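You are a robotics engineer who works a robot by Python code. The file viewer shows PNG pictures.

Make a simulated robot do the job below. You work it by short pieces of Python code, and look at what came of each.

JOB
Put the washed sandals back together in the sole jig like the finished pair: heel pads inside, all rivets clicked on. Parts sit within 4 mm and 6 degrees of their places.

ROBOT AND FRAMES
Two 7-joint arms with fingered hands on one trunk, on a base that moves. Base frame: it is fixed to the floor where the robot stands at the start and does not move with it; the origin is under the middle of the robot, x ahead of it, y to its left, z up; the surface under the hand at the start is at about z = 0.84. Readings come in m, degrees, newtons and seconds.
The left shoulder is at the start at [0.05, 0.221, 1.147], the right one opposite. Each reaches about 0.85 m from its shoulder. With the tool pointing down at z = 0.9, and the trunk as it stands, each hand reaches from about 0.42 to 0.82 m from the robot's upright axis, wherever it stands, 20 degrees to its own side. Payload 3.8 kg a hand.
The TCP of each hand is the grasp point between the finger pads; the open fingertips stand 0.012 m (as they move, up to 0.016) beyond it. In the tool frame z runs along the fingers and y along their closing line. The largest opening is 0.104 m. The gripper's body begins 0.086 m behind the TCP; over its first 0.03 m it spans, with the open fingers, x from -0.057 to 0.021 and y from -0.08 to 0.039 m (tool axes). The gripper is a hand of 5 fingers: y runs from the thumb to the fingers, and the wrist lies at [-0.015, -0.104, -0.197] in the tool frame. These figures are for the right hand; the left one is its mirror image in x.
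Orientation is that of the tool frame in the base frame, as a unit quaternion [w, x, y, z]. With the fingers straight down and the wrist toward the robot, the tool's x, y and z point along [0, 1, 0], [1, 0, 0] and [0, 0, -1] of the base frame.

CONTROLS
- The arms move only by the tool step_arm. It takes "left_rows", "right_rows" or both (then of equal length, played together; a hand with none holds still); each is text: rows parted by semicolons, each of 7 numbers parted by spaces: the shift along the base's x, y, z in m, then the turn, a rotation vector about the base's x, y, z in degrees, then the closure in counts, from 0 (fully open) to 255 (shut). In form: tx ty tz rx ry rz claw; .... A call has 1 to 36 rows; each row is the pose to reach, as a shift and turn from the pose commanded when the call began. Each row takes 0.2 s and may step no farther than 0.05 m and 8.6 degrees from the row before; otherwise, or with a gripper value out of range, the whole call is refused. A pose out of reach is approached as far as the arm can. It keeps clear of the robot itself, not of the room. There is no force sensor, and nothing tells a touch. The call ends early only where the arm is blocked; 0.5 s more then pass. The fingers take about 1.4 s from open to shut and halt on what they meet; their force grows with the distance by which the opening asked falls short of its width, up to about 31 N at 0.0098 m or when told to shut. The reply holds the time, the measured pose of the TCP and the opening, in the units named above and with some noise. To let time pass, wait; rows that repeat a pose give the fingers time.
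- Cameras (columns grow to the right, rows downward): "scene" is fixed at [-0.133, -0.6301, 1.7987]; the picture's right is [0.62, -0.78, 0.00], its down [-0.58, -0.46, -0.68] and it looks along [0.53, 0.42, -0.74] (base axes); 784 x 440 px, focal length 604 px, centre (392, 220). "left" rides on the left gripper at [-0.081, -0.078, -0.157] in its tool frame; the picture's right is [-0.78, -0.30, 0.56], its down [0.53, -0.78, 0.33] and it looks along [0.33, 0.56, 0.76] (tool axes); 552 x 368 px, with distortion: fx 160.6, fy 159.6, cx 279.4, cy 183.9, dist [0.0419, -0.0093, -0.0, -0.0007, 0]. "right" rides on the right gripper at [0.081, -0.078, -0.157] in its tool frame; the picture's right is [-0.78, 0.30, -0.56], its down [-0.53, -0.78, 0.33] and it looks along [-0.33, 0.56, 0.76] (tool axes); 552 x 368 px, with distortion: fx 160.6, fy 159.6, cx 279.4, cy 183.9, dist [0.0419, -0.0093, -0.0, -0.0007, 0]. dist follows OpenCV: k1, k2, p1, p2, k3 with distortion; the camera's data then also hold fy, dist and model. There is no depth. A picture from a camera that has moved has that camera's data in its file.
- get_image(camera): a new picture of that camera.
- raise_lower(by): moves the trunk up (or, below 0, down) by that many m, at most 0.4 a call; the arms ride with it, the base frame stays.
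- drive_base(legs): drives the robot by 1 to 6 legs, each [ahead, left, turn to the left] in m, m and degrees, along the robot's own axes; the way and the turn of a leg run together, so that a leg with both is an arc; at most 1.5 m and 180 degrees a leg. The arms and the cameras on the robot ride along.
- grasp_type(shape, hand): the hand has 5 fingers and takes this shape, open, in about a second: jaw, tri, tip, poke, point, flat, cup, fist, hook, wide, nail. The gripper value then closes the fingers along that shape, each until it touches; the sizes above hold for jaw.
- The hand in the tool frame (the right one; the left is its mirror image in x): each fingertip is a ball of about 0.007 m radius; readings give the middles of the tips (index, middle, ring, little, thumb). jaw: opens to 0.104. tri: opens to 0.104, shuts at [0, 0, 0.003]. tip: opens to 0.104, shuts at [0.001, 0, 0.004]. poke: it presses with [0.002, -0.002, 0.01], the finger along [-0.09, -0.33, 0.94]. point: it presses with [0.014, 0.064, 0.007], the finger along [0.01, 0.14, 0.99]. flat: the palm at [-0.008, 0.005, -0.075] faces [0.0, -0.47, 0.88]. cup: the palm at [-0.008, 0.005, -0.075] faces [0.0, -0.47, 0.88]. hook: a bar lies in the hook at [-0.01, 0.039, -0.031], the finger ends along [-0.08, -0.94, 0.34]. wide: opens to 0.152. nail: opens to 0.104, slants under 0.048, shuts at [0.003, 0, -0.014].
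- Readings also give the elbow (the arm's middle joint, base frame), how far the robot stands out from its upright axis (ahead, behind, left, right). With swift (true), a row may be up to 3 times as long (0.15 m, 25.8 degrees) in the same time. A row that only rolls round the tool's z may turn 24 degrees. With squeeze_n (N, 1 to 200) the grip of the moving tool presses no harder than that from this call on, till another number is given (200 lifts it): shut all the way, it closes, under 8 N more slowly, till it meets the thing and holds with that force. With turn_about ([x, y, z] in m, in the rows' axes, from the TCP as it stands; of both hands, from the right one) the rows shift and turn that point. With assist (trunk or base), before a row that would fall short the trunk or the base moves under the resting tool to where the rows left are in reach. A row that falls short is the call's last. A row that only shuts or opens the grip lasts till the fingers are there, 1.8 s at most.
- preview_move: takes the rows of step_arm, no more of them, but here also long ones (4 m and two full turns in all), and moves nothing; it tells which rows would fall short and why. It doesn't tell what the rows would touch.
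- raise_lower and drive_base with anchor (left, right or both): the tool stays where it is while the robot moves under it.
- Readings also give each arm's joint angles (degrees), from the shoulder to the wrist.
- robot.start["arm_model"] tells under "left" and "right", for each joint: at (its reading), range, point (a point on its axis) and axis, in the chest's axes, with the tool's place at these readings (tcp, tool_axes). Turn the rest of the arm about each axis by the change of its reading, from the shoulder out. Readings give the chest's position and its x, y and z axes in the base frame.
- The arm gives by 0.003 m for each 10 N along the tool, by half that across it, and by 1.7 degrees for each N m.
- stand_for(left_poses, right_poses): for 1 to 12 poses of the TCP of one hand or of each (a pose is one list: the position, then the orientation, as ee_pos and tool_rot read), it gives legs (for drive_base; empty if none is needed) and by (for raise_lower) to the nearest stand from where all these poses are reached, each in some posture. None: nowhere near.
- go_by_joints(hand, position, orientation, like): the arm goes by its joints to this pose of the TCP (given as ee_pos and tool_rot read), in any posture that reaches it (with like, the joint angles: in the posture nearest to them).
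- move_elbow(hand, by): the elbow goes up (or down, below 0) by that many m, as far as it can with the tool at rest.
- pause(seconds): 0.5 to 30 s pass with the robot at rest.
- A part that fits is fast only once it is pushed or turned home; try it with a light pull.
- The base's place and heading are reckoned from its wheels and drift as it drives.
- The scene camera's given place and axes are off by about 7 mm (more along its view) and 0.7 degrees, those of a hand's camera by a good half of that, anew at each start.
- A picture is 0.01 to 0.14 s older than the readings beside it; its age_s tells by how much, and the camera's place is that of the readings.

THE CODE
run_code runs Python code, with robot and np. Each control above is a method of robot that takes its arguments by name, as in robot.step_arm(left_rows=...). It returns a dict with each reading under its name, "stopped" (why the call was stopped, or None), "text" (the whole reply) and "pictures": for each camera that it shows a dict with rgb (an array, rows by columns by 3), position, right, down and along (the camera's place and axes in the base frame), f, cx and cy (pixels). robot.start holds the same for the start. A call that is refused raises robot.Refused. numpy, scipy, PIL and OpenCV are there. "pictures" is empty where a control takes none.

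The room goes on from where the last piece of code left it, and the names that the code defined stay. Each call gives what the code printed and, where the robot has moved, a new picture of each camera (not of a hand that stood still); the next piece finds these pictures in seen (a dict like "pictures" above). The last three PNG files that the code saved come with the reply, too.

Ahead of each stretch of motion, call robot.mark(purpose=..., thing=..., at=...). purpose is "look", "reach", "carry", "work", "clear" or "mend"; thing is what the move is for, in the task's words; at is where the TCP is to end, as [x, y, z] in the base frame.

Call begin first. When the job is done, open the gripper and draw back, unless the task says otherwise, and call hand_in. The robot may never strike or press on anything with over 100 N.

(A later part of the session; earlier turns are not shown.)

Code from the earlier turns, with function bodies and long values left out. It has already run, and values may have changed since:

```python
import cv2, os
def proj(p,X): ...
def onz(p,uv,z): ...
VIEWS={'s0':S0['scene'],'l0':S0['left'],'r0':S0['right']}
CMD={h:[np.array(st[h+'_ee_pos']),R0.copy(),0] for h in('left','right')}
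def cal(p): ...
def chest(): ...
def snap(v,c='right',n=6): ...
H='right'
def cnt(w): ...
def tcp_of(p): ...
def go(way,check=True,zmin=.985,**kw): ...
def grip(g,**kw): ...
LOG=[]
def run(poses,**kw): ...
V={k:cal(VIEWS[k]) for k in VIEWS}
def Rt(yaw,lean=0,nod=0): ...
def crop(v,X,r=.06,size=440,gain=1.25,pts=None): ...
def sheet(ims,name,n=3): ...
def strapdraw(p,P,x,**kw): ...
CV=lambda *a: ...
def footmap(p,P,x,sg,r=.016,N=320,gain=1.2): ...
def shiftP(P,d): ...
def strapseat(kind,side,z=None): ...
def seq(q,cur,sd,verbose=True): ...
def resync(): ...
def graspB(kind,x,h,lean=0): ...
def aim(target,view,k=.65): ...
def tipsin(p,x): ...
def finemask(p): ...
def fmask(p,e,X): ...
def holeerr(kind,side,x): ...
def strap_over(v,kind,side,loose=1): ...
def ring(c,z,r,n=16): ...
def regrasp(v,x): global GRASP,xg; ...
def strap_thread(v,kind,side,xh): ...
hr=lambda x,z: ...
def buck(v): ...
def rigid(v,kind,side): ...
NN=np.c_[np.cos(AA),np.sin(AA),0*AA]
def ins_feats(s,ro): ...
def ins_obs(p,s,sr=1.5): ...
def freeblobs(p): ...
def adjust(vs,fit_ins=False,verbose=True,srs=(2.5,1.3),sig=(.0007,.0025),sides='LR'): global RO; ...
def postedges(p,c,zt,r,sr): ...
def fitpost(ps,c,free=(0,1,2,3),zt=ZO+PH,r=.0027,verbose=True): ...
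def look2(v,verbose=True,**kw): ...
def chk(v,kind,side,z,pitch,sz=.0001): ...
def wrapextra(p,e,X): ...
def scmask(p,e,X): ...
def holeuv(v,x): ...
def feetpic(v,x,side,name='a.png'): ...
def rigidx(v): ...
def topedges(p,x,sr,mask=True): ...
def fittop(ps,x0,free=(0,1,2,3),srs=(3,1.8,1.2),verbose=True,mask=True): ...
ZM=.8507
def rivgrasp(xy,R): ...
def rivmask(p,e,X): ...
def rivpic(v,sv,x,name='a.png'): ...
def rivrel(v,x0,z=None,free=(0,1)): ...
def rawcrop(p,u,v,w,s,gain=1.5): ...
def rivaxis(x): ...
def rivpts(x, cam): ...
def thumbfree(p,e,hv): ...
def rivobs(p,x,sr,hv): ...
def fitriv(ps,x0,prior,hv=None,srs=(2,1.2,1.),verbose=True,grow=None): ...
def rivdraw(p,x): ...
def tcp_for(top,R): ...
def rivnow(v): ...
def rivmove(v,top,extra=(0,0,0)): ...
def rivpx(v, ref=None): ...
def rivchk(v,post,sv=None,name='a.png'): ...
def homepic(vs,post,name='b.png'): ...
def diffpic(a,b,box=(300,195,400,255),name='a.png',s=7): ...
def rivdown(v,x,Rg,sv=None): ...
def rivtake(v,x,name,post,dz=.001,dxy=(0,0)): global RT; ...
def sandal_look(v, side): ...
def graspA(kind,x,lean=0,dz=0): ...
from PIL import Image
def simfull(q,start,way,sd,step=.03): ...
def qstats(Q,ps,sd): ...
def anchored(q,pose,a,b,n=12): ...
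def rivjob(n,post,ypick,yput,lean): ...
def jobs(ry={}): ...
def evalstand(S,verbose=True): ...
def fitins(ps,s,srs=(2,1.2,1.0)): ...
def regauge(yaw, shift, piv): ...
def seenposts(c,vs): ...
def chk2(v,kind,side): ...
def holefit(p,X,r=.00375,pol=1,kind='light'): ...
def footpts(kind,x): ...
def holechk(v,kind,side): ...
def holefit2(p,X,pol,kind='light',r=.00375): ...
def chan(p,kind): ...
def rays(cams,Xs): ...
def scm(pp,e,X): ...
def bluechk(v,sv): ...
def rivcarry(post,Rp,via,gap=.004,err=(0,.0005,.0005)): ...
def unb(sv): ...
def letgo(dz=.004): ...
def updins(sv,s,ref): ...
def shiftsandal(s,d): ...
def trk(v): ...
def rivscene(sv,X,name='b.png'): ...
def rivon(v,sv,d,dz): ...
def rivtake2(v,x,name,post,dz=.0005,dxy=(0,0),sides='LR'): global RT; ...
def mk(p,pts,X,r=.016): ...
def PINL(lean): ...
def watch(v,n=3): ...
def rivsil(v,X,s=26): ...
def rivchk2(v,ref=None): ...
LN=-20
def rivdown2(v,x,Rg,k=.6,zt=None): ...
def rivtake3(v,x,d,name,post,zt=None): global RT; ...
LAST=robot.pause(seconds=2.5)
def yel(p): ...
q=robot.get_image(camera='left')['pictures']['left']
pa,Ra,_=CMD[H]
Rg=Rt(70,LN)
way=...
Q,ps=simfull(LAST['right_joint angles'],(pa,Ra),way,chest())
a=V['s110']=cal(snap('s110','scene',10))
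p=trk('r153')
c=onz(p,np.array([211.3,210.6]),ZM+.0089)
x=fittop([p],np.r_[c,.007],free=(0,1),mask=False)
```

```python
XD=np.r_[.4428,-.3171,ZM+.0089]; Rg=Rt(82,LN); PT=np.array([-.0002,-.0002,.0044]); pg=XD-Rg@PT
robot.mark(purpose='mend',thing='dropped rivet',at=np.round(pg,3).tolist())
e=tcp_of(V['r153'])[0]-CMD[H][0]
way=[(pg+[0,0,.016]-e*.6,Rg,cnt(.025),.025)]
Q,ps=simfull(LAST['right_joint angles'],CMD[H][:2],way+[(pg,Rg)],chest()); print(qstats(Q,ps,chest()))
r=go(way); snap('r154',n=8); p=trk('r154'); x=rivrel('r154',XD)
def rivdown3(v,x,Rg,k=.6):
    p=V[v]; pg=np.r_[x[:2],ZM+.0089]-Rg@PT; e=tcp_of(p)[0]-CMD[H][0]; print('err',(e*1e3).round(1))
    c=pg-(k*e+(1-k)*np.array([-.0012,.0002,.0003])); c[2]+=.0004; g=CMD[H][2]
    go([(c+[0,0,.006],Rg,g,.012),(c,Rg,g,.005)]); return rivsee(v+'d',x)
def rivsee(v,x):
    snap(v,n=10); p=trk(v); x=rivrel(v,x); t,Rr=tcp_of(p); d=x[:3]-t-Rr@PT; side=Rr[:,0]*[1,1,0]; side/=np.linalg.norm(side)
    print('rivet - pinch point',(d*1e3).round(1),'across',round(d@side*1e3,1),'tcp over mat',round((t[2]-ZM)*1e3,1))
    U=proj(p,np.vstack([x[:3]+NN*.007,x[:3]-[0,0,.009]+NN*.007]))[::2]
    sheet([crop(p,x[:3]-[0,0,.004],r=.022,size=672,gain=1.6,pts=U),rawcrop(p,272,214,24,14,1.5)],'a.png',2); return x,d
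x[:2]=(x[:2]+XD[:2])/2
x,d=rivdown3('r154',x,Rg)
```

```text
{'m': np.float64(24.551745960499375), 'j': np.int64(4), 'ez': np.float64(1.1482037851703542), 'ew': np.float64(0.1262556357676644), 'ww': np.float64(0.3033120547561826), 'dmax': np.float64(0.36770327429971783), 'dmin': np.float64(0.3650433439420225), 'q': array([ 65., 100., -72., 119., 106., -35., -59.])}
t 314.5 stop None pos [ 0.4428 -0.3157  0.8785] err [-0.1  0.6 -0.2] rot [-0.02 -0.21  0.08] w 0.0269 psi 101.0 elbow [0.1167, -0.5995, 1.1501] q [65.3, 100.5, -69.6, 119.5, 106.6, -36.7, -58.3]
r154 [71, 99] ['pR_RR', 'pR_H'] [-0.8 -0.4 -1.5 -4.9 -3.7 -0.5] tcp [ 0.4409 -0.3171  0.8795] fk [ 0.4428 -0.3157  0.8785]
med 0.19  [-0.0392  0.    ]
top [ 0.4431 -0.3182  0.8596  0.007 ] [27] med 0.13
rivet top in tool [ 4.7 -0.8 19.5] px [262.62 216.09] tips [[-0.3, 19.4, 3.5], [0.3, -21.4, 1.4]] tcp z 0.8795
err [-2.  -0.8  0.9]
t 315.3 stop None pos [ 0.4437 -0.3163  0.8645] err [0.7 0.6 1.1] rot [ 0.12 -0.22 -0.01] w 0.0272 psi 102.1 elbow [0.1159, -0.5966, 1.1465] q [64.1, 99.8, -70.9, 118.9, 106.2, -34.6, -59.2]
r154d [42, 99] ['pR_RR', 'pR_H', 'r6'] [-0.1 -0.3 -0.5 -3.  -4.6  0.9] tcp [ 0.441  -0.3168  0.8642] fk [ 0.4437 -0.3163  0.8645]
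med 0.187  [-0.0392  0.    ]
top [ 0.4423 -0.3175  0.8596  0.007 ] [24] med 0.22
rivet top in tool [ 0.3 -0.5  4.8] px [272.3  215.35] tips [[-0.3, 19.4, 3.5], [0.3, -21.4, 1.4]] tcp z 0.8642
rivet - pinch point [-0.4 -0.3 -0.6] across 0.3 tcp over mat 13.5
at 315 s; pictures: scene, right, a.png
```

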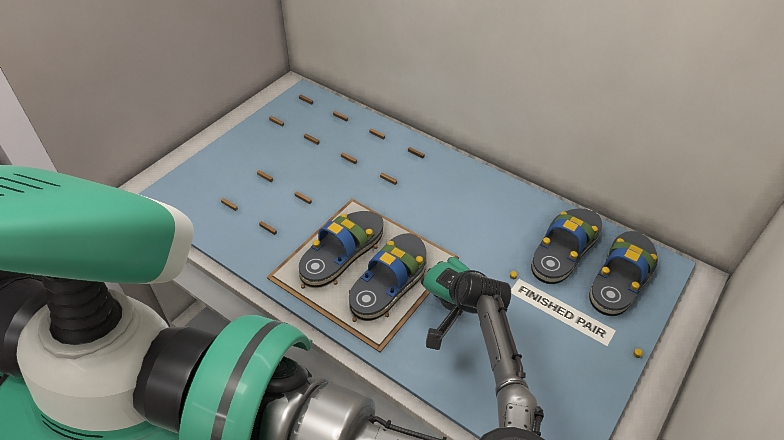

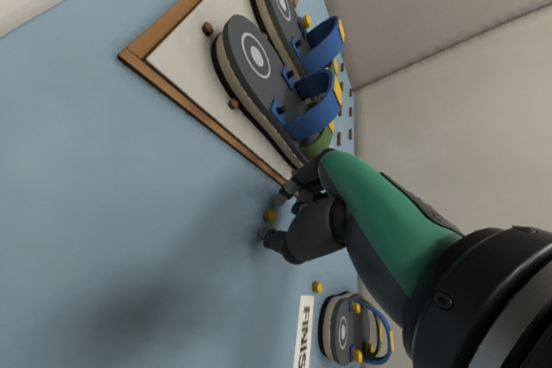

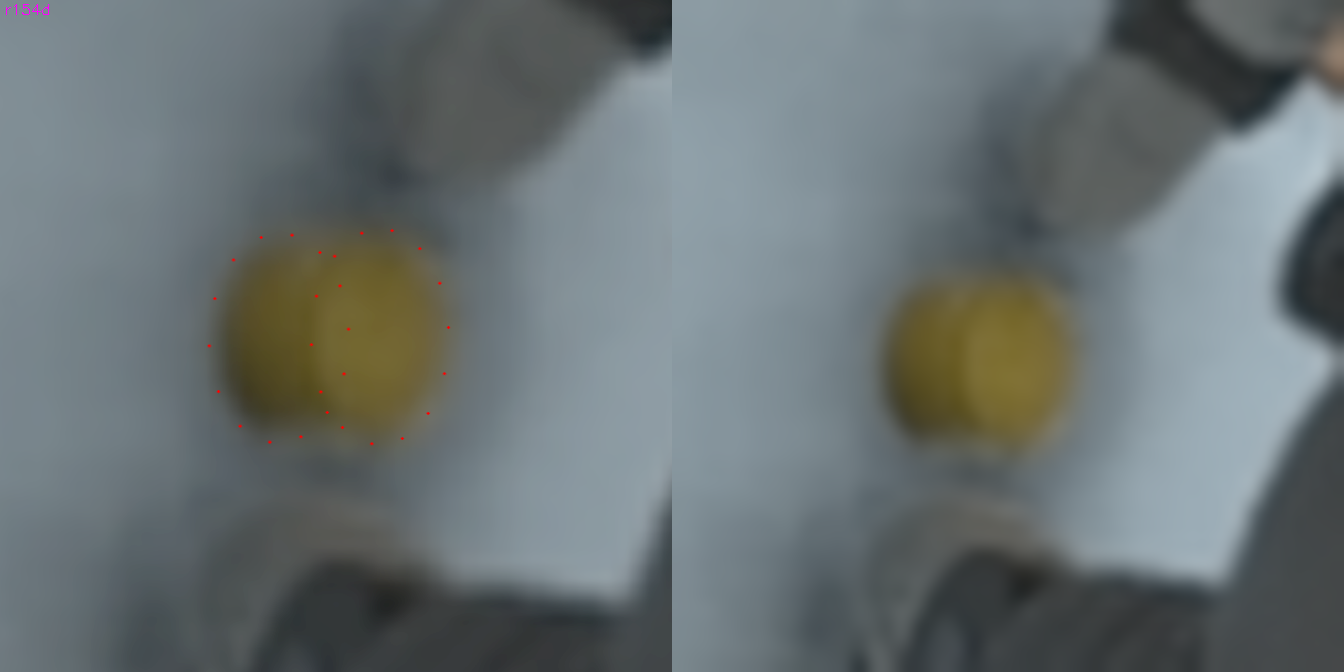

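```python
RT=(x[:3]-tcp_of(V['r154d'])[0])@tcp_of(V['r154d'])[1]
r=grip(255,squeeze_n=5); print((np.array(LAST['right_fingertips'])[[0,4]]*1e3).round(1).tolist())
snap('r155',n=8); V['r155']=cal(VIEWS['r155']); print(rivpx('r155'))
sheet([rivsil(k,rivnow(k)) for k in('r154d','r155')]+[cv2.resize(rawcrop(V[k],285,215,36,8,1.5),(520,520)) for k in('r155','r135c')],'a.png',2)
```

```text
t 316.0 stop None pos [ 0.4437 -0.3168  0.8643] err [0.7 0.1 0.9] rot [-0.02 -0.21  0.08] w 0.0212 psi 102.1 elbow [0.1159, -0.5966, 1.1465] q [64.1, 99.8, -70.9, 118.8, 106.2, -34.6, -59.3]
[[1.3, 12.9, 3.2], [0.8, -14.5, 2.7]]
[270.29 214.1   71.71]
r154d model extents [262. 209.] [276.3 221.8] top [272.3  215.35]
r155 model extents [262. 209.] [276.2 221.8] top [272.3  215.35]
at 316 s; pictures: scene, right, a.png
```

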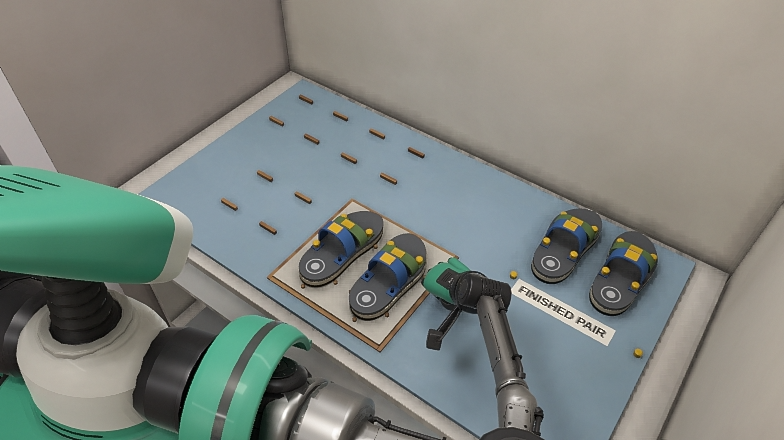

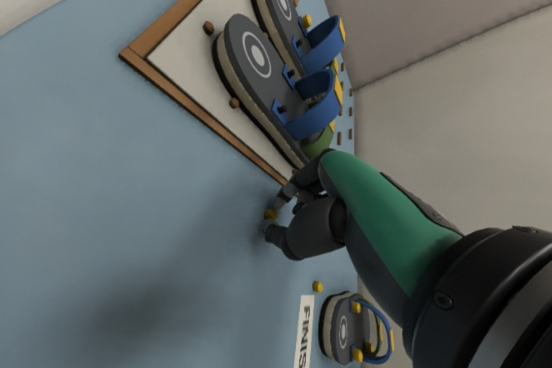

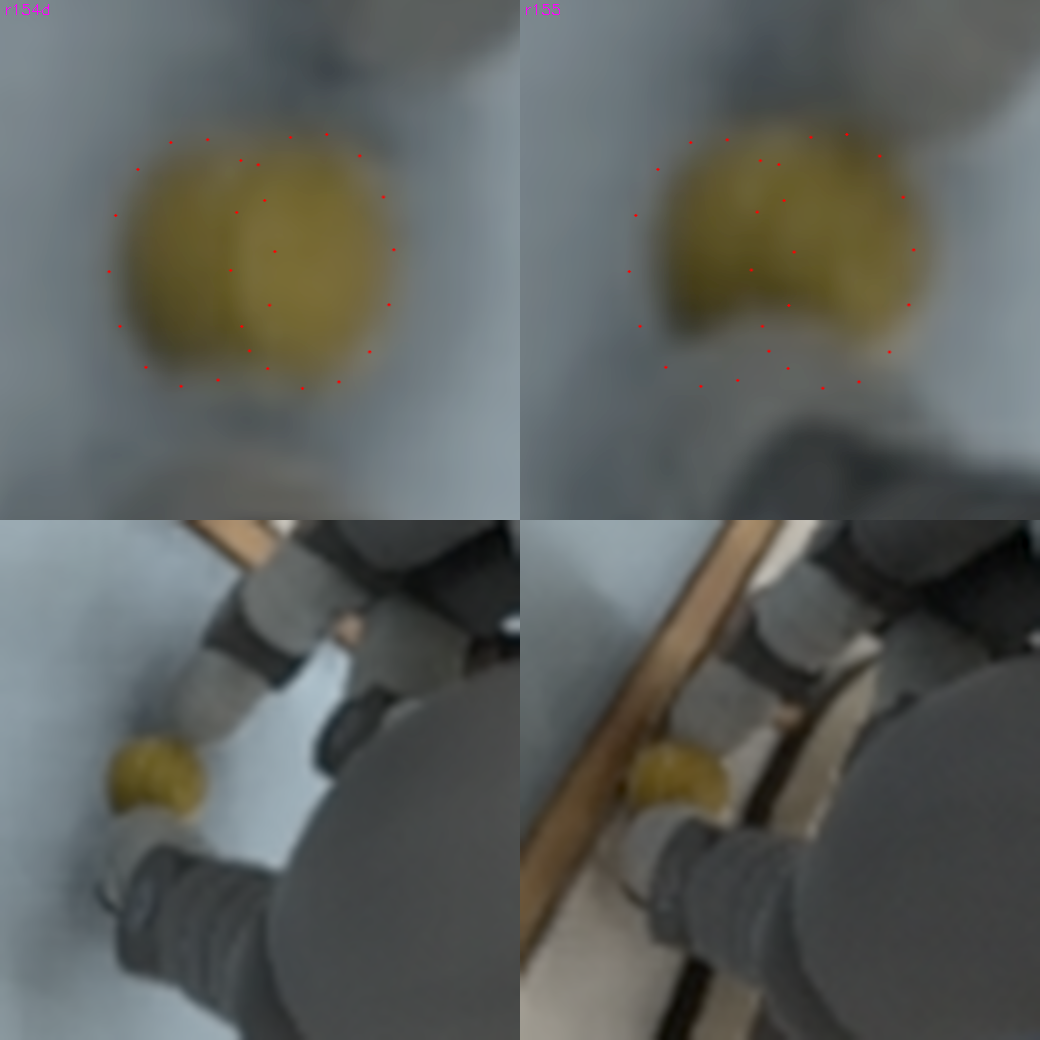

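```python
for ps,r in LOG[-40:]:
    print(round(r.get('time',0),1) if 'time' in r else '',len(ps),[round(float(p[2])) for p in ps][-4:],np.round(ps[-1][0],4),r['right_grip_width'],np.round(r['right_ee_pos'],4), (np.array(r['right_fingertips'])[[0,4]]*1e3).round(1).tolist())
print(LOG[-1][1].keys())
snap('r156',n=10); p=trk('r156')
sheet([crop(p,np.r_[XD[:2],ZM+.005],r=.03,size=672,gain=1.6),rawcrop(p,272,214,24,14,1.5)],'a.png',2)
```

```text
1 [255] [ 0.4665 -0.158   0.8992] 0.0136 [ 0.4656 -0.157   0.8992] [[0.5, 12.1, 4.0], [1.1, -14.0, 3.0]]
 1 [196] [ 0.4665 -0.158   0.8992] 0.0243 [ 0.4658 -0.1567  0.8992] [[-0.1, 19.3, 3.7], [0.2, -20.3, 2.6]]
 13 [194, 194, 194, 194] [ 0.629  -0.1084  0.8825] 0.0251 [ 0.628  -0.1092  0.8836] [[0.2, 19.7, 4.2], [0.2, -20.3, 2.6]]
 4 [194, 194, 194, 194] [ 0.6303 -0.1082  0.8627] 0.0252 [ 0.6302 -0.1066  0.8641] [[0.2, 19.7, 4.2], [0.2, -20.3, 2.6]]
 1 [204] [ 0.6306 -0.1084  0.8621] 0.0245 [ 0.6299 -0.1068  0.864 ] [[1.3, 16.1, 3.0], [0.1, -15.3, 1.9]]
 1 [255] [ 0.6306 -0.1084  0.8621] 0.0175 [ 0.6295 -0.1063  0.8642] [[0.8, 13.6, 3.3], [0.5, -11.8, 2.8]]
 2 [255, 255] [ 0.6306 -0.1084  0.8781] 0.0146 [ 0.6309 -0.1084  0.8771] [[1.2, 12.8, 4.5], [-0.2, -13.1, 3.1]]
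 14 [255, 255, 255, 255] [ 0.3696 -0.0432  0.9141] 0.0 [ 0.3688 -0.0418  0.9136] [[0.4, 5.0, 3.9], [0.1, -4.2, 3.1]]
 14 [194, 194, 194, 194] [0.424 0.    0.908] 0.026 [4.233e-01 6.000e-04 9.085e-01] [[-0.3, 19.7, 3.9], [-0.6, -20.6, 1.7]]
 3 [194, 194, 194] [ 0.4198 -0.004   0.89  ] 0.026 [ 0.4185 -0.0027  0.8911] [[-0.3, 19.7, 3.9], [-0.6, -20.6, 1.7]]
 4 [194, 194, 194, 194] [ 0.4203 -0.0036  0.8712] 0.0253 [ 0.419  -0.0036  0.8733] [[-0.3, 19.7, 3.9], [0.3, -19.5, 2.7]]
 1 [204] [ 0.4202 -0.004   0.8712] 0.0213 [ 0.4206 -0.0036  0.8718] [[-0.3, 16.2, 3.9], [-0.1, -15.4, 2.3]]
 1 [255] [ 0.4202 -0.004   0.8712] 0.0087 [ 0.4193 -0.003   0.8728] [[0.7, 11.8, 3.7], [-0.9, -13.1, 2.5]]
 1 [255] [ 0.4202 -0.004   0.8777] 0.0083 [ 0.4192 -0.0031  0.8784] [[1.5, 12.4, 3.8], [1.0, -12.9, 2.9]]
 14 [255, 255, 255, 255] [ 0.3717 -0.0441  0.9114] 0.0083 [ 0.3711 -0.0422  0.9106] [[1.5, 12.4, 3.8], [1.0, -12.9, 2.9]]
 2 [255, 255] [ 0.374  -0.0438  0.9086] 0.0083 [ 0.3756 -0.0431  0.9076] [[1.5, 12.4, 3.8], [1.0, -12.9, 2.9]]
 2 [255, 255] [ 0.3735 -0.0437  0.9036] 0.0082 [ 0.3728 -0.0442  0.9036] [[1.5, 12.4, 3.8], [0.1, -11.8, 3.2]]
 4 [255, 255, 255, 255] [ 0.374  -0.0429  0.8948] 0.0088 [ 0.3721 -0.042   0.8999] [[2.3, 4.8, 1.8], [-0.2, -7.8, 1.1]]
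 3 [255, 226, 199] [ 0.3748 -0.0429  0.9013] 0.0237 [ 0.3753 -0.0419  0.8999] [[1.1, 19.3, 3.9], [-0.5, -19.8, 2.9]]
 1 [206] [ 0.3751 -0.0429  0.9013] 0.0226 [ 0.3751 -0.0419  0.8999] [[0.2, 16.1, 2.9], [0.4, -17.6, 3.0]]
 1 [255] [ 0.3751 -0.0429  0.9013] 0.0116 [ 0.3752 -0.0419  0.8999] [[1.3, 11.7, 3.5], [0.7, -13.4, 3.2]]
 1 [255] [ 0.3751 -0.0429  0.9048] 0.0088 [ 0.376  -0.0429  0.9029] [[1.3, 11.7, 3.5], [0.0, -11.2, 3.3]]
 2 [255, 255] [ 0.3745 -0.0423  0.9098] 0.011 [ 0.3738 -0.042   0.9077] [[1.3, 11.7, 3.5], [0.0, -11.2, 3.3]]
 2 [255, 255] [ 0.3748 -0.0427  0.9028] 0.011 [ 0.3765 -0.0425  0.9024] [[1.3, 11.7, 3.5], [0.0, -11.2, 3.3]]
 2 [255, 255] [ 0.3747 -0.0429  0.8978] 0.0087 [ 0.3742 -0.0423  0.8979] [[1.2, 10.4, 4.8], [-0.1, -10.5, 1.8]]
 2 [255, 255] [ 0.3758 -0.0426  0.8933] 0.0087 [ 0.3741 -0.0421  0.8976] [[1.2, 10.4, 4.8], [-0.1, -10.5, 1.8]]
 2 [255, 255] [ 0.375  -0.0426  0.9023] 0.0093 [ 0.3753 -0.0435  0.9017] [[1.2, 10.4, 4.8], [0.4, -11.0, 3.0]]
 1 [255] [ 0.375  -0.0426  0.8985] 0.0095 [ 0.3747 -0.0432  0.899 ] [[1.2, 10.4, 4.8], [0.4, -11.0, 3.0]]
 1 [196] [ 0.375  -0.0426  0.8985] 0.0245 [ 0.3748 -0.0434  0.8993] [[0.6, 19.4, 3.8], [-0.1, -20.1, 3.4]]
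 15 [194, 194, 194, 194] [ 0.5284 -0.3575  0.8824] 0.0245 [ 0.5264 -0.3563  0.882 ] [[0.6, 19.4, 3.8], [-0.1, -20.1, 3.4]]
 4 [194, 194, 194, 194] [ 0.5308 -0.3576  0.8631] 0.0246 [ 0.5325 -0.357   0.8639] [[0.6, 19.4, 3.8], [-0.1, -20.1, 3.4]]
 1 [204] [ 0.5294 -0.3577  0.8626] 0.0194 [ 0.5293 -0.3572  0.8627] [[1.3, 10.9, 2.4], [0.3, -12.6, 0.3]]
 1 [255] [ 0.5294 -0.3577  0.8626] 0.0165 [ 0.529  -0.3577  0.8629] [[1.3, 10.9, 2.4], [-0.2, -13.1, 2.0]]
 1 [255] [ 0.5294 -0.3577  0.8706] 0.0148 [ 0.5294 -0.3584  0.8718] [[1.4, 13.6, 3.2], [-0.2, -13.1, 2.0]]
 1 [255] [ 0.5294 -0.3577  0.8706] 0.0137 [ 0.5296 -0.3585  0.8718] [[0.8, 12.6, 4.5], [-0.3, -12.5, 3.0]]
 17 [255, 255, 255, 255] [ 0.3736 -0.1027  0.9116] 0.0001 [ 0.3728 -0.1024  0.9115] [[3.0, 4.3, 3.9], [-0.2, -6.8, 2.3]]
 10 [194, 194, 194, 194] [ 0.47  -0.32   0.945] 0.027 [ 0.4701 -0.3201  0.946 ] [[-0.3, 19.4, 3.5], [0.3, -21.4, 1.4]]
 4 [194, 194, 194, 194] [ 0.4429 -0.3163  0.8787] 0.0269 [ 0.4428 -0.3157  0.8785] [[-0.3, 19.4, 3.5], [0.3, -21.4, 1.4]]
 3 [194, 194, 194] [ 0.443  -0.3169  0.8634] 0.0272 [ 0.4437 -0.3163  0.8645] [[-0.3, 19.4, 3.5], [0.3, -21.4, 1.4]]
 1 [255] [ 0.443  -0.3169  0.8634] 0.0212 [ 0.4437 -0.3168  0.8643] [[1.3, 12.9, 3.2], [0.8, -14.5, 2.7]]
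dict_keys(['stopped', 't', 'left_ee_pos', 'left_tool_rot', 'left_grip_width', 'left_shape', 'left_fingertips', 'left_joint angles', 'left_elbow', 'right_ee_pos', 'right_tool_rot', 'right_grip_width', 'right_shape', 'right_fingertips', 'right_joint angles', 'right_elbow', "right joints allow a turn about the tool's z of", 'trunk travel left (down, up)', 'robot x, y, heading', 'stands out', 'chest position', 'chest axes'])
r156 [41, 101] ['pR_RR', 'pR_H', 'r6'] [-0.4 -0.  -0.3 -2.4 -5.   0.6] tcp [ 0.4409 -0.3175  0.8635] fk [ 0.4437 -0.3168  0.8643]
med 0.165  [-0.0392  0.    ]
at 316 s; pictures: a.png
```

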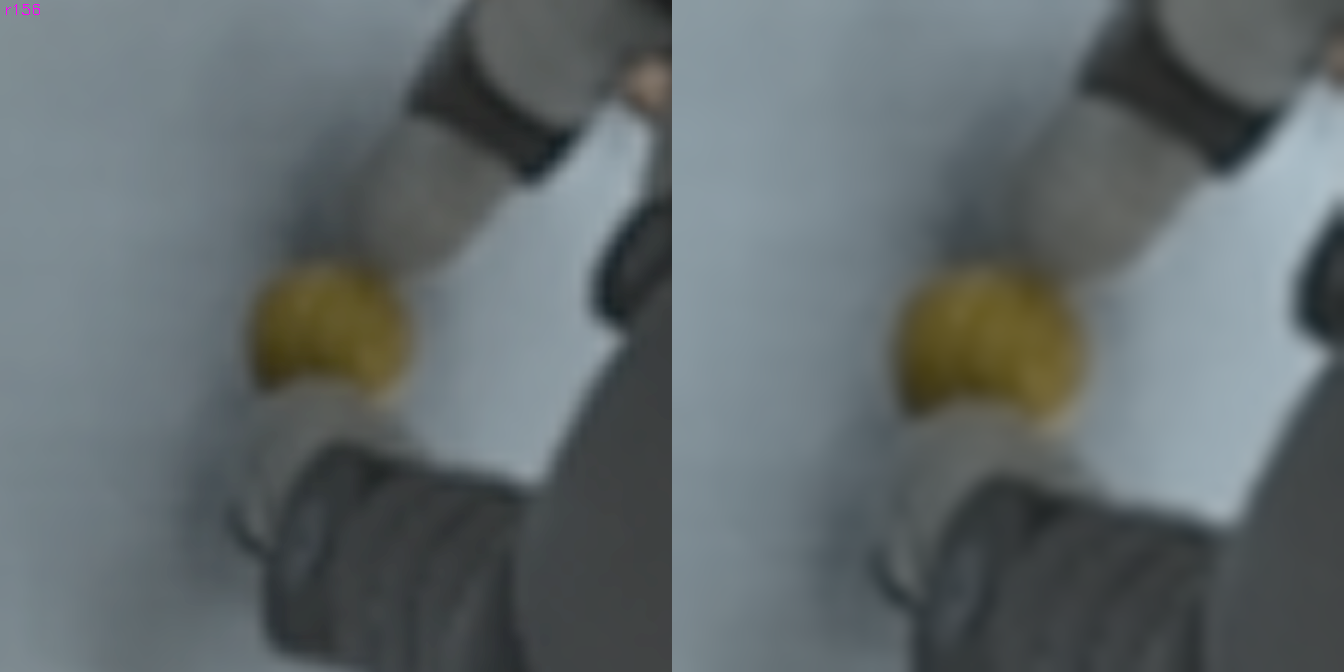

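```python
for i,(ps,r) in enumerate(LOG):
    if r['right_shape'] in('tip','nail') or 'tip' in str(r['right_shape']):
        T=np.array(r['right_fingertips'])*1e3
        print(i,r['t'],len(ps),[round(float(p[2])) for p in ps][-2:],'cz',round(ps[-1][0][2],4),'z',r['right_ee_pos'][2],'w',r['right_grip_width'],'gap',round(np.linalg.norm(T[0]-T[4])-14,1),T[[0,4,1]].round(1).tolist())
```

```text
, 11.8, 5.7], [0.7, -13.2, 3.6], [-8.3, -2.9, -52.8]]
90 191.1 2 [255, 255] cz 0.902 z 0.9051 w 0.0066 gap 11.1 [[1.1, 11.8, 5.7], [0.7, -13.2, 3.6], [-8.3, -2.9, -52.8]]
91 192.2 3 [255, 255] cz 0.8935 z 0.8984 w 0.0068 gap 7.4 [[0.6, 10.1, 4.3], [-0.6, -11.2, 3.2], [-7.3, -3.7, -58.2]]
92 193.4 3 [255, 255] cz 0.905 z 0.9065 w 0.009 gap 10.5 [[1.4, 11.5, 4.1], [1.0, -13.0, 3.2], [-8.8, -4.1, -54.5]]
93 194.1 2 [255, 255] cz 0.9 z 0.9025 w 0.0093 gap 10.5 [[1.4, 11.5, 4.1], [1.0, -13.0, 3.2], [-8.1, -3.6, -53.6]]
94 195.6 1 [196] cz 0.9 z 0.9001 w 0.0241 gap 25.6 [[0.5, 19.8, 3.6], [0.6, -19.8, 3.3], [-10.4, -4.0, -49.7]]
95 197.9 9 [138, 132] cz 0.9594 z 0.959 w 0.0486 gap 52.1 [[-0.2, 32.7, 3.9], [0.4, -33.4, 2.7], [-9.0, -4.8, -48.5]]
116 236.1 6 [174, 194] cz 0.8823 z 0.883 w 0.0279 gap 28.6 [[0.8, 19.4, 5.1], [0.4, -23.1, 2.8], [-9.4, -4.5, -47.2]]
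117 237.2 4 [194, 194] cz 0.8616 z 0.8637 w 0.024 gap 26.3 [[0.3, 20.6, 3.8], [0.1, -19.7, 2.8], [-9.4, -4.5, -47.2]]
118 238.1 1 [204] cz 0.8616 z 0.8625 w 0.0181 gap 19.7 [[-0.6, 16.9, 4.3], [-0.3, -16.8, 3.0], [-7.6, -4.2, -48.0]]
119 238.8 1 [255] cz 0.8616 z 0.8643 w 0.004 gap 13.8 [[0.8, 12.8, 5.1], [-0.3, -14.9, 3.8], [-7.6, -4.2, -48.0]]
120 239.7 2 [255, 255] cz 0.8776 z 0.8776 w 0.0071 gap 10.4 [[0.6, 11.9, 3.9], [-0.5, -12.5, 3.1], [-7.6, -2.3, -54.3]]
121 241.6 8 [255, 255] cz 0.9105 z 0.9108 w 0.0078 gap 10.6 [[0.7, 10.5, 4.0], [-0.5, -14.1, 3.4], [-7.6, -2.3, -54.3]]
122 242.3 2 [255, 255] cz 0.903 z 0.9024 w 0.008 gap 10.6 [[0.7, 10.5, 4.0], [-0.5, -14.1, 3.4], [-7.6, -2.3, -54.3]]
123 243.5 3 [255, 255] cz 0.894 z 0.8971 w 0.0066 gap 7.1 [[0.7, 8.4, 4.2], [0.2, -12.6, 2.8], [-8.5, -1.7, -57.7]]
124 244.4 2 [255, 255] cz 0.903 z 0.9014 w 0.0067 gap 10.9 [[0.9, 12.0, 4.0], [-0.5, -12.9, 4.6], [-8.2, -3.0, -55.8]]
125 245.1 1 [255] cz 0.899 z 0.8984 w 0.0048 gap 10.6 [[0.3, 11.7, 5.6], [-0.5, -12.9, 4.6], [-8.2, -3.5, -54.1]]
126 246.8 1 [196] cz 0.899 z 0.8981 w 0.0244 gap 25.2 [[0.1, 19.0, 3.9], [0.0, -20.2, 3.2], [-8.1, -3.8, -47.5]]
127 248.9 9 [194, 194] cz 0.8823 z 0.8833 w 0.0251 gap 25.2 [[0.1, 19.0, 3.9], [0.0, -20.2, 3.2], [-9.1, -4.6, -47.3]]
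128 250.2 4 [194, 194] cz 0.8616 z 0.8636 w 0.0255 gap 25.2 [[0.1, 19.0, 3.9], [0.0, -20.2, 3.2], [-9.1, -4.6, -47.3]]
129 250.9 1 [204] cz 0.8613 z 0.8651 w 0.0234 gap 16.4 [[-0.7, 13.8, 2.8], [1.3, -16.5, 1.2], [-7.8, -4.1, -51.8]]
130 251.8 1 [255] cz 0.8613 z 0.865 w 0.0195 gap 11.8 [[1.1, 11.8, 3.1], [1.1, -14.0, 2.0], [-7.6, -2.7, -55.9]]
131 252.7 2 [255, 255] cz 0.8773 z 0.8765 w 0.0155 gap 11.9 [[0.9, 12.6, 3.5], [0.2, -13.2, 1.4], [-8.5, -2.3, -55.0]]
132 255.6 12 [255, 255] cz 0.9114 z 0.9123 w 0.015 gap 11.5 [[0.7, 11.4, 3.2], [1.3, -14.1, 2.4], [-8.4, -2.7, -53.7]]
133 256.5 3 [255, 255] cz 0.9095 z 0.9107 w 0.015 gap 11.5 [[0.7, 11.4, 3.2], [1.3, -14.1, 2.4], [-8.4, -2.7, -53.7]]
134 257.2 2 [255, 255] cz 0.9023 z 0.9036 w 0.0151 gap 11.5 [[0.7, 11.4, 3.2], [1.3, -14.1, 2.4], [-8.4, -2.7, -53.7]]
135 258.5 4 [255, 255] cz 0.8925 z 0.8965 w 0.0137 gap 8.5 [[1.0, 9.9, 3.2], [1.0, -12.6, 1.9], [-7.5, -3.2, -59.2]]
136 259.4 2 [255, 255] cz 0.901 z 0.8995 w 0.0139 gap 11.0 [[1.1, 11.5, 2.9], [0.1, -13.5, 3.4], [-8.2, -2.6, -57.4]]
137 260.0 1 [255] cz 0.904 z 0.9042 w 0.0136 gap 12.1 [[0.5, 12.1, 4.0], [1.1, -14.0, 3.0], [-9.6, -3.1, -54.0]]
138 260.5 1 [255] cz 0.8992 z 0.8992 w 0.0136 gap 12.1 [[0.5, 12.1, 4.0], [1.1, -14.0, 3.0], [-9.6, -3.1, -54.0]]
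139 262.0 1 [196] cz 0.8992 z 0.8992 w 0.0243 gap 25.6 [[-0.1, 19.3, 3.7], [0.2, -20.3, 2.6], [-9.4, -3.0, -48.9]]
140 265.3 13 [194, 194] cz 0.8825 z 0.8836 w 0.0251 gap 26.0 [[0.2, 19.7, 4.2], [0.2, -20.3, 2.6], [-8.9, -3.5, -47.1]]
141 266.2 4 [194, 194] cz 0.8627 z 0.8641 w 0.0252 gap 26.0 [[0.2, 19.7, 4.2], [0.2, -20.3, 2.6], [-8.9, -3.5, -47.1]]
142 266.9 1 [204] cz 0.8621 z 0.864 w 0.0245 gap 17.4 [[1.3, 16.1, 3.0], [0.1, -15.3, 1.9], [-8.0, -4.2, -50.7]]
143 267.6 1 [255] cz 0.8621 z 0.8642 w 0.0175 gap 11.4 [[0.8, 13.6, 3.3], [0.5, -11.8, 2.8], [-9.3, -2.9, -55.6]]
144 268.5 2 [255, 255] cz 0.8781 z 0.8771 w 0.0146 gap 12.0 [[1.2, 12.8, 4.5], [-0.2, -13.1, 3.1], [-9.4, -2.3, -54.9]]
145 271.8 14 [255, 255] cz 0.9141 z 0.9136 w 0.0 gap -4.8 [[0.4, 5.0, 3.9], [0.1, -4.2, 3.1], [-8.4, -3.7, -52.1]]
146 275.0 14 [194, 194] cz 0.908 z 0.9085 w 0.026 gap 26.4 [[-0.3, 19.7, 3.9], [-0.6, -20.6, 1.7], [-8.4, -4.1, -47.5]]
147 276.0 3 [194, 194] cz 0.89 z 0.8911 w 0.026 gap 26.4 [[-0.3, 19.7, 3.9], [-0.6, -20.6, 1.7], [-8.4, -4.1, -47.5]]
148 277.3 4 [194, 194] cz 0.8712 z 0.8733 w 0.0253 gap 25.2 [[-0.3, 19.7, 3.9], [0.3, -19.5, 2.7], [-8.4, -4.1, -47.5]]
149 278.0 1 [204] cz 0.8712 z 0.8718 w 0.0213 gap 17.6 [[-0.3, 16.2, 3.9], [-0.1, -15.4, 2.3], [-7.9, -4.3, -45.7]]
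150 279.3 1 [255] cz 0.8712 z 0.8728 w 0.0087 gap 11.0 [[0.7, 11.8, 3.7], [-0.9, -13.1, 2.5], [-7.8, -3.8, -51.3]]
151 280.0 1 [255] cz 0.8777 z 0.8784 w 0.0083 gap 11.3 [[1.5, 12.4, 3.8], [1.0, -12.9, 2.9], [-8.0, -3.0, -55.7]]
152 283.2 14 [255, 255] cz 0.9114 z 0.9106 w 0.0083 gap 11.3 [[1.5, 12.4, 3.8], [1.0, -12.9, 2.9], [-8.6, -2.5, -54.5]]
153 284.3 2 [255, 255] cz 0.9086 z 0.9076 w 0.0083 gap 11.3 [[1.5, 12.4, 3.8], [1.0, -12.9, 2.9], [-8.6, -2.5, -54.5]]
154 285.0 2 [255, 255] cz 0.9036 z 0.9036 w 0.0082 gap 10.2 [[1.5, 12.4, 3.8], [0.1, -11.8, 3.2], [-8.6, -2.5, -54.5]]
155 286.4 4 [255, 255] cz 0.8948 z 0.8999 w 0.0088 gap -1.1 [[2.3, 4.8, 1.8], [-0.2, -7.8, 1.1], [-9.1, -2.1, -58.9]]
156 288.0 3 [226, 199] cz 0.9013 z 0.8999 w 0.0237 gap 25.1 [[1.1, 19.3, 3.9], [-0.5, -19.8, 2.9], [-8.1, -2.8, -51.7]]
157 288.4 1 [206] cz 0.9013 z 0.8999 w 0.0226 gap 19.7 [[0.2, 16.1, 2.9], [0.4, -17.6, 3.0], [-9.1, -3.6, -47.8]]
158 289.7 1 [255] cz 0.9013 z 0.8999 w 0.0116 gap 11.1 [[1.3, 11.7, 3.5], [0.7, -13.4, 3.2], [-9.2, -2.5, -52.5]]
159 290.2 1 [255] cz 0.9048 z 0.9029 w 0.0088 gap 8.9 [[1.3, 11.7, 3.5], [0.0, -11.2, 3.3], [-8.8, -2.6, -54.4]]
160 291.0 2 [255, 255] cz 0.9098 z 0.9077 w 0.011 gap 8.9 [[1.3, 11.7, 3.5], [0.0, -11.2, 3.3], [-9.0, -1.5, -57.9]]
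161 291.9 2 [255, 255] cz 0.9028 z 0.9024 w 0.011 gap 8.9 [[1.3, 11.7, 3.5], [0.0, -11.2, 3.3], [-8.2, -2.7, -58.3]]
162 292.6 2 [255, 255] cz 0.8978 z 0.8979 w 0.0087 gap 7.2 [[1.2, 10.4, 4.8], [-0.1, -10.5, 1.8], [-8.2, -2.7, -58.3]]
163 293.0 2 [255, 255] cz 0.8933 z 0.8976 w 0.0087 gap 7.2 [[1.2, 10.4, 4.8], [-0.1, -10.5, 1.8], [-8.2, -2.7, -58.3]]
164 294.6 2 [255, 255] cz 0.9023 z 0.9017 w 0.0093 gap 7.5 [[1.2, 10.4, 4.8], [0.4, -11.0, 3.0], [-8.9, -2.8, -56.0]]
165 295.1 1 [255] cz 0.8985 z 0.899 w 0.0095 gap 7.5 [[1.2, 10.4, 4.8], [0.4, -11.0, 3.0], [-8.9, -2.8, -56.0]]
166 296.6 1 [196] cz 0.8985 z 0.8993 w 0.0245 gap 25.5 [[0.6, 19.4, 3.8], [-0.1, -20.1, 3.4], [-8.3, -4.4, -48.2]]
167 300.1 15 [194, 194] cz 0.8824 z 0.882 w 0.0245 gap 25.5 [[0.6, 19.4, 3.8], [-0.1, -20.1, 3.4], [-8.0, -3.6, -47.5]]
168 301.1 4 [194, 194] cz 0.8631 z 0.8639 w 0.0246 gap 25.5 [[0.6, 19.4, 3.8], [-0.1, -20.1, 3.4], [-8.0, -3.6, -47.5]]
169 301.8 1 [204] cz 0.8626 z 0.8627 w 0.0194 gap 9.6 [[1.3, 10.9, 2.4], [0.3, -12.6, 0.3], [-8.2, -3.2, -49.7]]
170 302.5 1 [255] cz 0.8626 z 0.8629 w 0.0165 gap 10.1 [[1.3, 10.9, 2.4], [-0.2, -13.1, 2.0], [-8.3, -3.0, -56.2]]
171 303.2 1 [255] cz 0.8706 z 0.8718 w 0.0148 gap 12.8 [[1.4, 13.6, 3.2], [-0.2, -13.1, 2.0], [-8.4, -2.7, -55.9]]
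172 303.6 1 [255] cz 0.8706 z 0.8718 w 0.0137 gap 11.2 [[0.8, 12.6, 4.5], [-0.3, -12.5, 3.0], [-8.0, -2.4, -53.9]]
173 310.1 17 [255, 255] cz 0.9116 z 0.9115 w 0.0001 gap -2.3 [[3.0, 4.3, 3.9], [-0.2, -6.8, 2.3], [-8.1, -2.3, -58.7]]
174 313.3 10 [194, 194] cz 0.945 z 0.946 w 0.027 gap 26.9 [[-0.3, 19.4, 3.5], [0.3, -21.4, 1.4], [-9.1, -2.7, -47.3]]
175 314.5 4 [194, 194] cz 0.8787 z 0.8785 w 0.0269 gap 26.9 [[-0.3, 19.4, 3.5], [0.3, -21.4, 1.4], [-9.1, -2.7, -47.3]]
176 315.3 3 [194, 194] cz 0.8634 z 0.8645 w 0.0272 gap 26.9 [[-0.3, 19.4, 3.5], [0.3, -21.4, 1.4], [-9.1, -2.7, -47.3]]
177 316.0 1 [255] cz 0.8634 z 0.8643 w 0.0212 gap 13.4 [[1.3, 12.9, 3.2], [0.8, -14.5, 2.7], [-8.8, -3.2, -50.7]]
at 316 s; pictures: none, as the robot has not moved
```

```python
for i,(ps,r) in enumerate(LOG[:92]):
    if r['right_shape'] in('tip','nail') or 'tip' in str(r['right_shape']):
        T=np.array(r['right_fingertips'])*1e3
        print(i,r['t'],len(ps),[round(float(p[2])) for p in ps][-2:],'cz',round(ps[-1][0][2],4),'z',r['right_ee_pos'][2],'w',r['right_grip_width'],'gap',round(np.linalg.norm(T[0]-T[4])-14,1),T[[0,4]].round(1).tolist())
print(LAST['right_shape'])
print(robot.start.keys())
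print(robot.start['text'][:3000] if 'text' in robot.start else '')
```

```text
69 163.2 9 [191, 191] cz 0.8827 z 0.8833 w 0.0265 gap 23.5 [[1.4, 17.6, 4.2], [0.3, -19.8, 2.0]]
70 164.3 4 [194, 194] cz 0.8627 z 0.8637 w 0.0243 gap 24.8 [[1.3, 18.9, 3.8], [0.3, -19.8, 2.0]]
71 164.9 1 [194] cz 0.861 z 0.8636 w 0.0253 gap 24.4 [[-0.4, 18.6, 3.5], [0.3, -19.8, 2.0]]
72 165.6 1 [255] cz 0.861 z 0.8636 w 0.0129 gap 13.9 [[1.0, 13.6, 4.8], [-0.1, -14.2, 2.7]]
73 166.5 2 [255, 255] cz 0.877 z 0.8782 w 0.0084 gap 10.9 [[0.5, 10.7, 3.6], [-0.1, -14.2, 2.7]]
74 168.5 8 [255, 255] cz 0.9246 z 0.928 w 0.0077 gap 11.0 [[1.2, 10.7, 4.3], [-0.1, -14.2, 2.7]]
75 169.6 4 [255, 255] cz 0.908 z 0.9107 w 0.0077 gap 11.0 [[1.2, 10.7, 4.3], [-0.1, -14.2, 2.7]]
76 170.5 2 [255, 255] cz 0.9028 z 0.9044 w 0.0079 gap 11.0 [[1.2, 10.7, 4.3], [-0.1, -14.2, 2.7]]
77 171.4 2 [255, 255] cz 0.8966 z 0.9002 w 0.0075 gap 11.5 [[1.1, 10.5, 5.5], [0.9, -14.9, 3.6]]
78 172.2 3 [255, 255] cz 0.8936 z 0.8973 w 0.0072 gap 7.5 [[2.6, 8.6, 4.0], [0.1, -12.7, 3.1]]
79 173.1 2 [255, 255] cz 0.9011 z 0.9011 w 0.0059 gap 10.9 [[1.2, 10.8, 4.6], [0.8, -14.0, 3.0]]
80 173.8 1 [255] cz 0.9041 z 0.905 w 0.0065 gap 9.4 [[1.1, 9.9, 4.1], [1.2, -13.5, 4.0]]
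81 174.4 1 [255] cz 0.9006 z 0.9021 w 0.0065 gap 11.0 [[1.0, 11.0, 5.4], [0.0, -13.9, 3.1]]
82 175.9 1 [196] cz 0.9006 z 0.902 w 0.0242 gap 27.6 [[0.4, 19.6, 4.9], [-0.2, -22.0, 3.7]]
83 181.2 25 [194, 194] cz 0.882 z 0.884 w 0.0231 gap 27.9 [[0.3, 19.9, 4.0], [-0.2, -22.0, 3.7]]
84 182.5 4 [194, 194] cz 0.8617 z 0.8637 w 0.0232 gap 25.6 [[0.3, 19.9, 4.0], [0.2, -19.7, 3.4]]
85 183.1 1 [204] cz 0.8607 z 0.865 w 0.0197 gap 15.2 [[1.6, 13.9, 3.0], [0.5, -15.3, 3.3]]
86 183.8 1 [255] cz 0.8607 z 0.8644 w 0.0037 gap 12.4 [[1.7, 12.0, 5.0], [0.7, -14.4, 4.4]]
87 184.6 2 [255, 255] cz 0.8767 z 0.8775 w 0.0084 gap 11.1 [[0.8, 11.6, 4.3], [0.3, -13.5, 3.2]]
88 189.3 21 [255, 255] cz 0.922 z 0.9237 w 0.0066 gap 11.1 [[1.1, 11.8, 5.7], [0.7, -13.2, 3.6]]
89 190.4 4 [255, 255] cz 0.9085 z 0.9098 w 0.0066 gap 11.1 [[1.1, 11.8, 5.7], [0.7, -13.2, 3.6]]
90 191.1 2 [255, 255] cz 0.902 z 0.9051 w 0.0066 gap 11.1 [[1.1, 11.8, 5.7], [0.7, -13.2, 3.6]]
91 192.2 3 [255, 255] cz 0.8935 z 0.8984 w 0.0068 gap 7.4 [[0.6, 10.1, 4.3], [-0.6, -11.2, 3.2]]
tip
dict_keys(['stopped', 'text', 't', 'left_ee_pos', 'left_tool_rot', 'left_grip_width', 'left_shape', 'left_fingertips', 'left_joint angles', 'left_elbow', 'right_ee_pos', 'right_tool_rot', 'right_grip_width', 'right_shape', 'right_fingertips', 'right_joint angles', 'right_elbow', 'trunk travel left (down, up)', 'robot x, y, heading', 'stands out', 'chest position', 'chest axes', 'pictures', 'arm_model'])
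t: 0.0
left_ee_pos: [0.4676, 0.0955, 1.1176]
left_tool_rot: [0.0, 0.707, 0.707, 0.0]
left_grip_width: 0.1037
left_shape: jaw
left_fingertips: [[-0.0062, 0.0583, 0.0026], [0.0114, 0.0592, 0.0031], [0.028, 0.0605, 0.0006], [0.0427, 0.0564, -0.0189], [0.0002, -0.0594, 0.0014]]
left_joint angles: [86.2, 33.5, -46.6, 117.9, 57.6, -115.2, 61.3]
left_elbow: [0.3037, 0.3656, 1.1138]
right_ee_pos: [0.4018, -0.2783, 1.0811]
right_tool_rot: [0.0, 0.707, 0.707, 0.0]
right_grip_width: 0.1035
right_shape: jaw
right_fingertips: [[0.0058, 0.0578, 0.0025], [-0.0114, 0.0588, 0.0036], [-0.0283, 0.0593, 0.0002], [-0.0424, 0.0569, -0.0191], [0.0005, -0.0591, 0.0018]]
right_joint angles: [45.4, 82.8, -7.3, 136.0, 80.0, -90.4, 46.4]
right_elbow: [0.0944, -0.5101, 1.1317]
trunk travel left (down, up): [-0.225, 0.231]
robot x, y, heading: [-0.0025, -0.0038, -0.1]
stands out: [0.544, 0.316, 0.437, 0.582]
chest position: [0.0111, 0.0002, 1.1524]
chest axes: [[0.99, 0.0, -0.1411], [0.0, 1.0, 0.0001], [0.1411, -0.0001, 0.99]]
at 316 s; pictures: none, as the robot has not moved
```

```python
pa,Ra,_=CMD[H]
robot.mark(purpose='mend',thing='dropped rivet',at=np.round(pa+[0,0,.004],3).tolist())
r=run([(pa+[0,0,.002],Ra,255),(pa+[0,0,.004],Ra,255)],squeeze_n=7)
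T=np.array(r['right_fingertips'])*1e3; print(r['right_grip_width'],T[[0,4]].round(1).tolist(),np.linalg.norm(T[0]-T[4])-14)
snap('r157',n=10); p=trk('r157'); print(rivpx('r156'),rivpx('r157'))
sheet([rawcrop(V['r156'],272,214,24,14,1.5),rawcrop(p,272,214,24,14,1.5)],'a.png',2)
```

```text
t 316.7 stop None pos [ 0.4432 -0.3154  0.867 ] err [ 0.2  1.5 -0.4] rot [-0.02 -0.21  0.08] w 0.0187 psi 102.0 elbow [0.1215, -0.597, 1.1519] q [64.3, 100.1, -70.6, 119.0, 106.4, -35.0, -59.1]
0.0187 [[1.3, 12.9, 3.2], [-0.3, -15.6, 2.2]] 14.562387855359713
r157 [45, 95] ['pR_RR', 'pR_H'] [-0.6 -0.2 -2.7 -5.1 -6.1  1.2] tcp [ 0.4407 -0.3184  0.867 ] fk [ 0.4432 -0.3154  0.867 ]
med 0.173  [-0.0392  0.    ]
[270.3  214.08  71.28] [269.55 214.77  63.48]
at 317 s; pictures: scene, right, a.png
```

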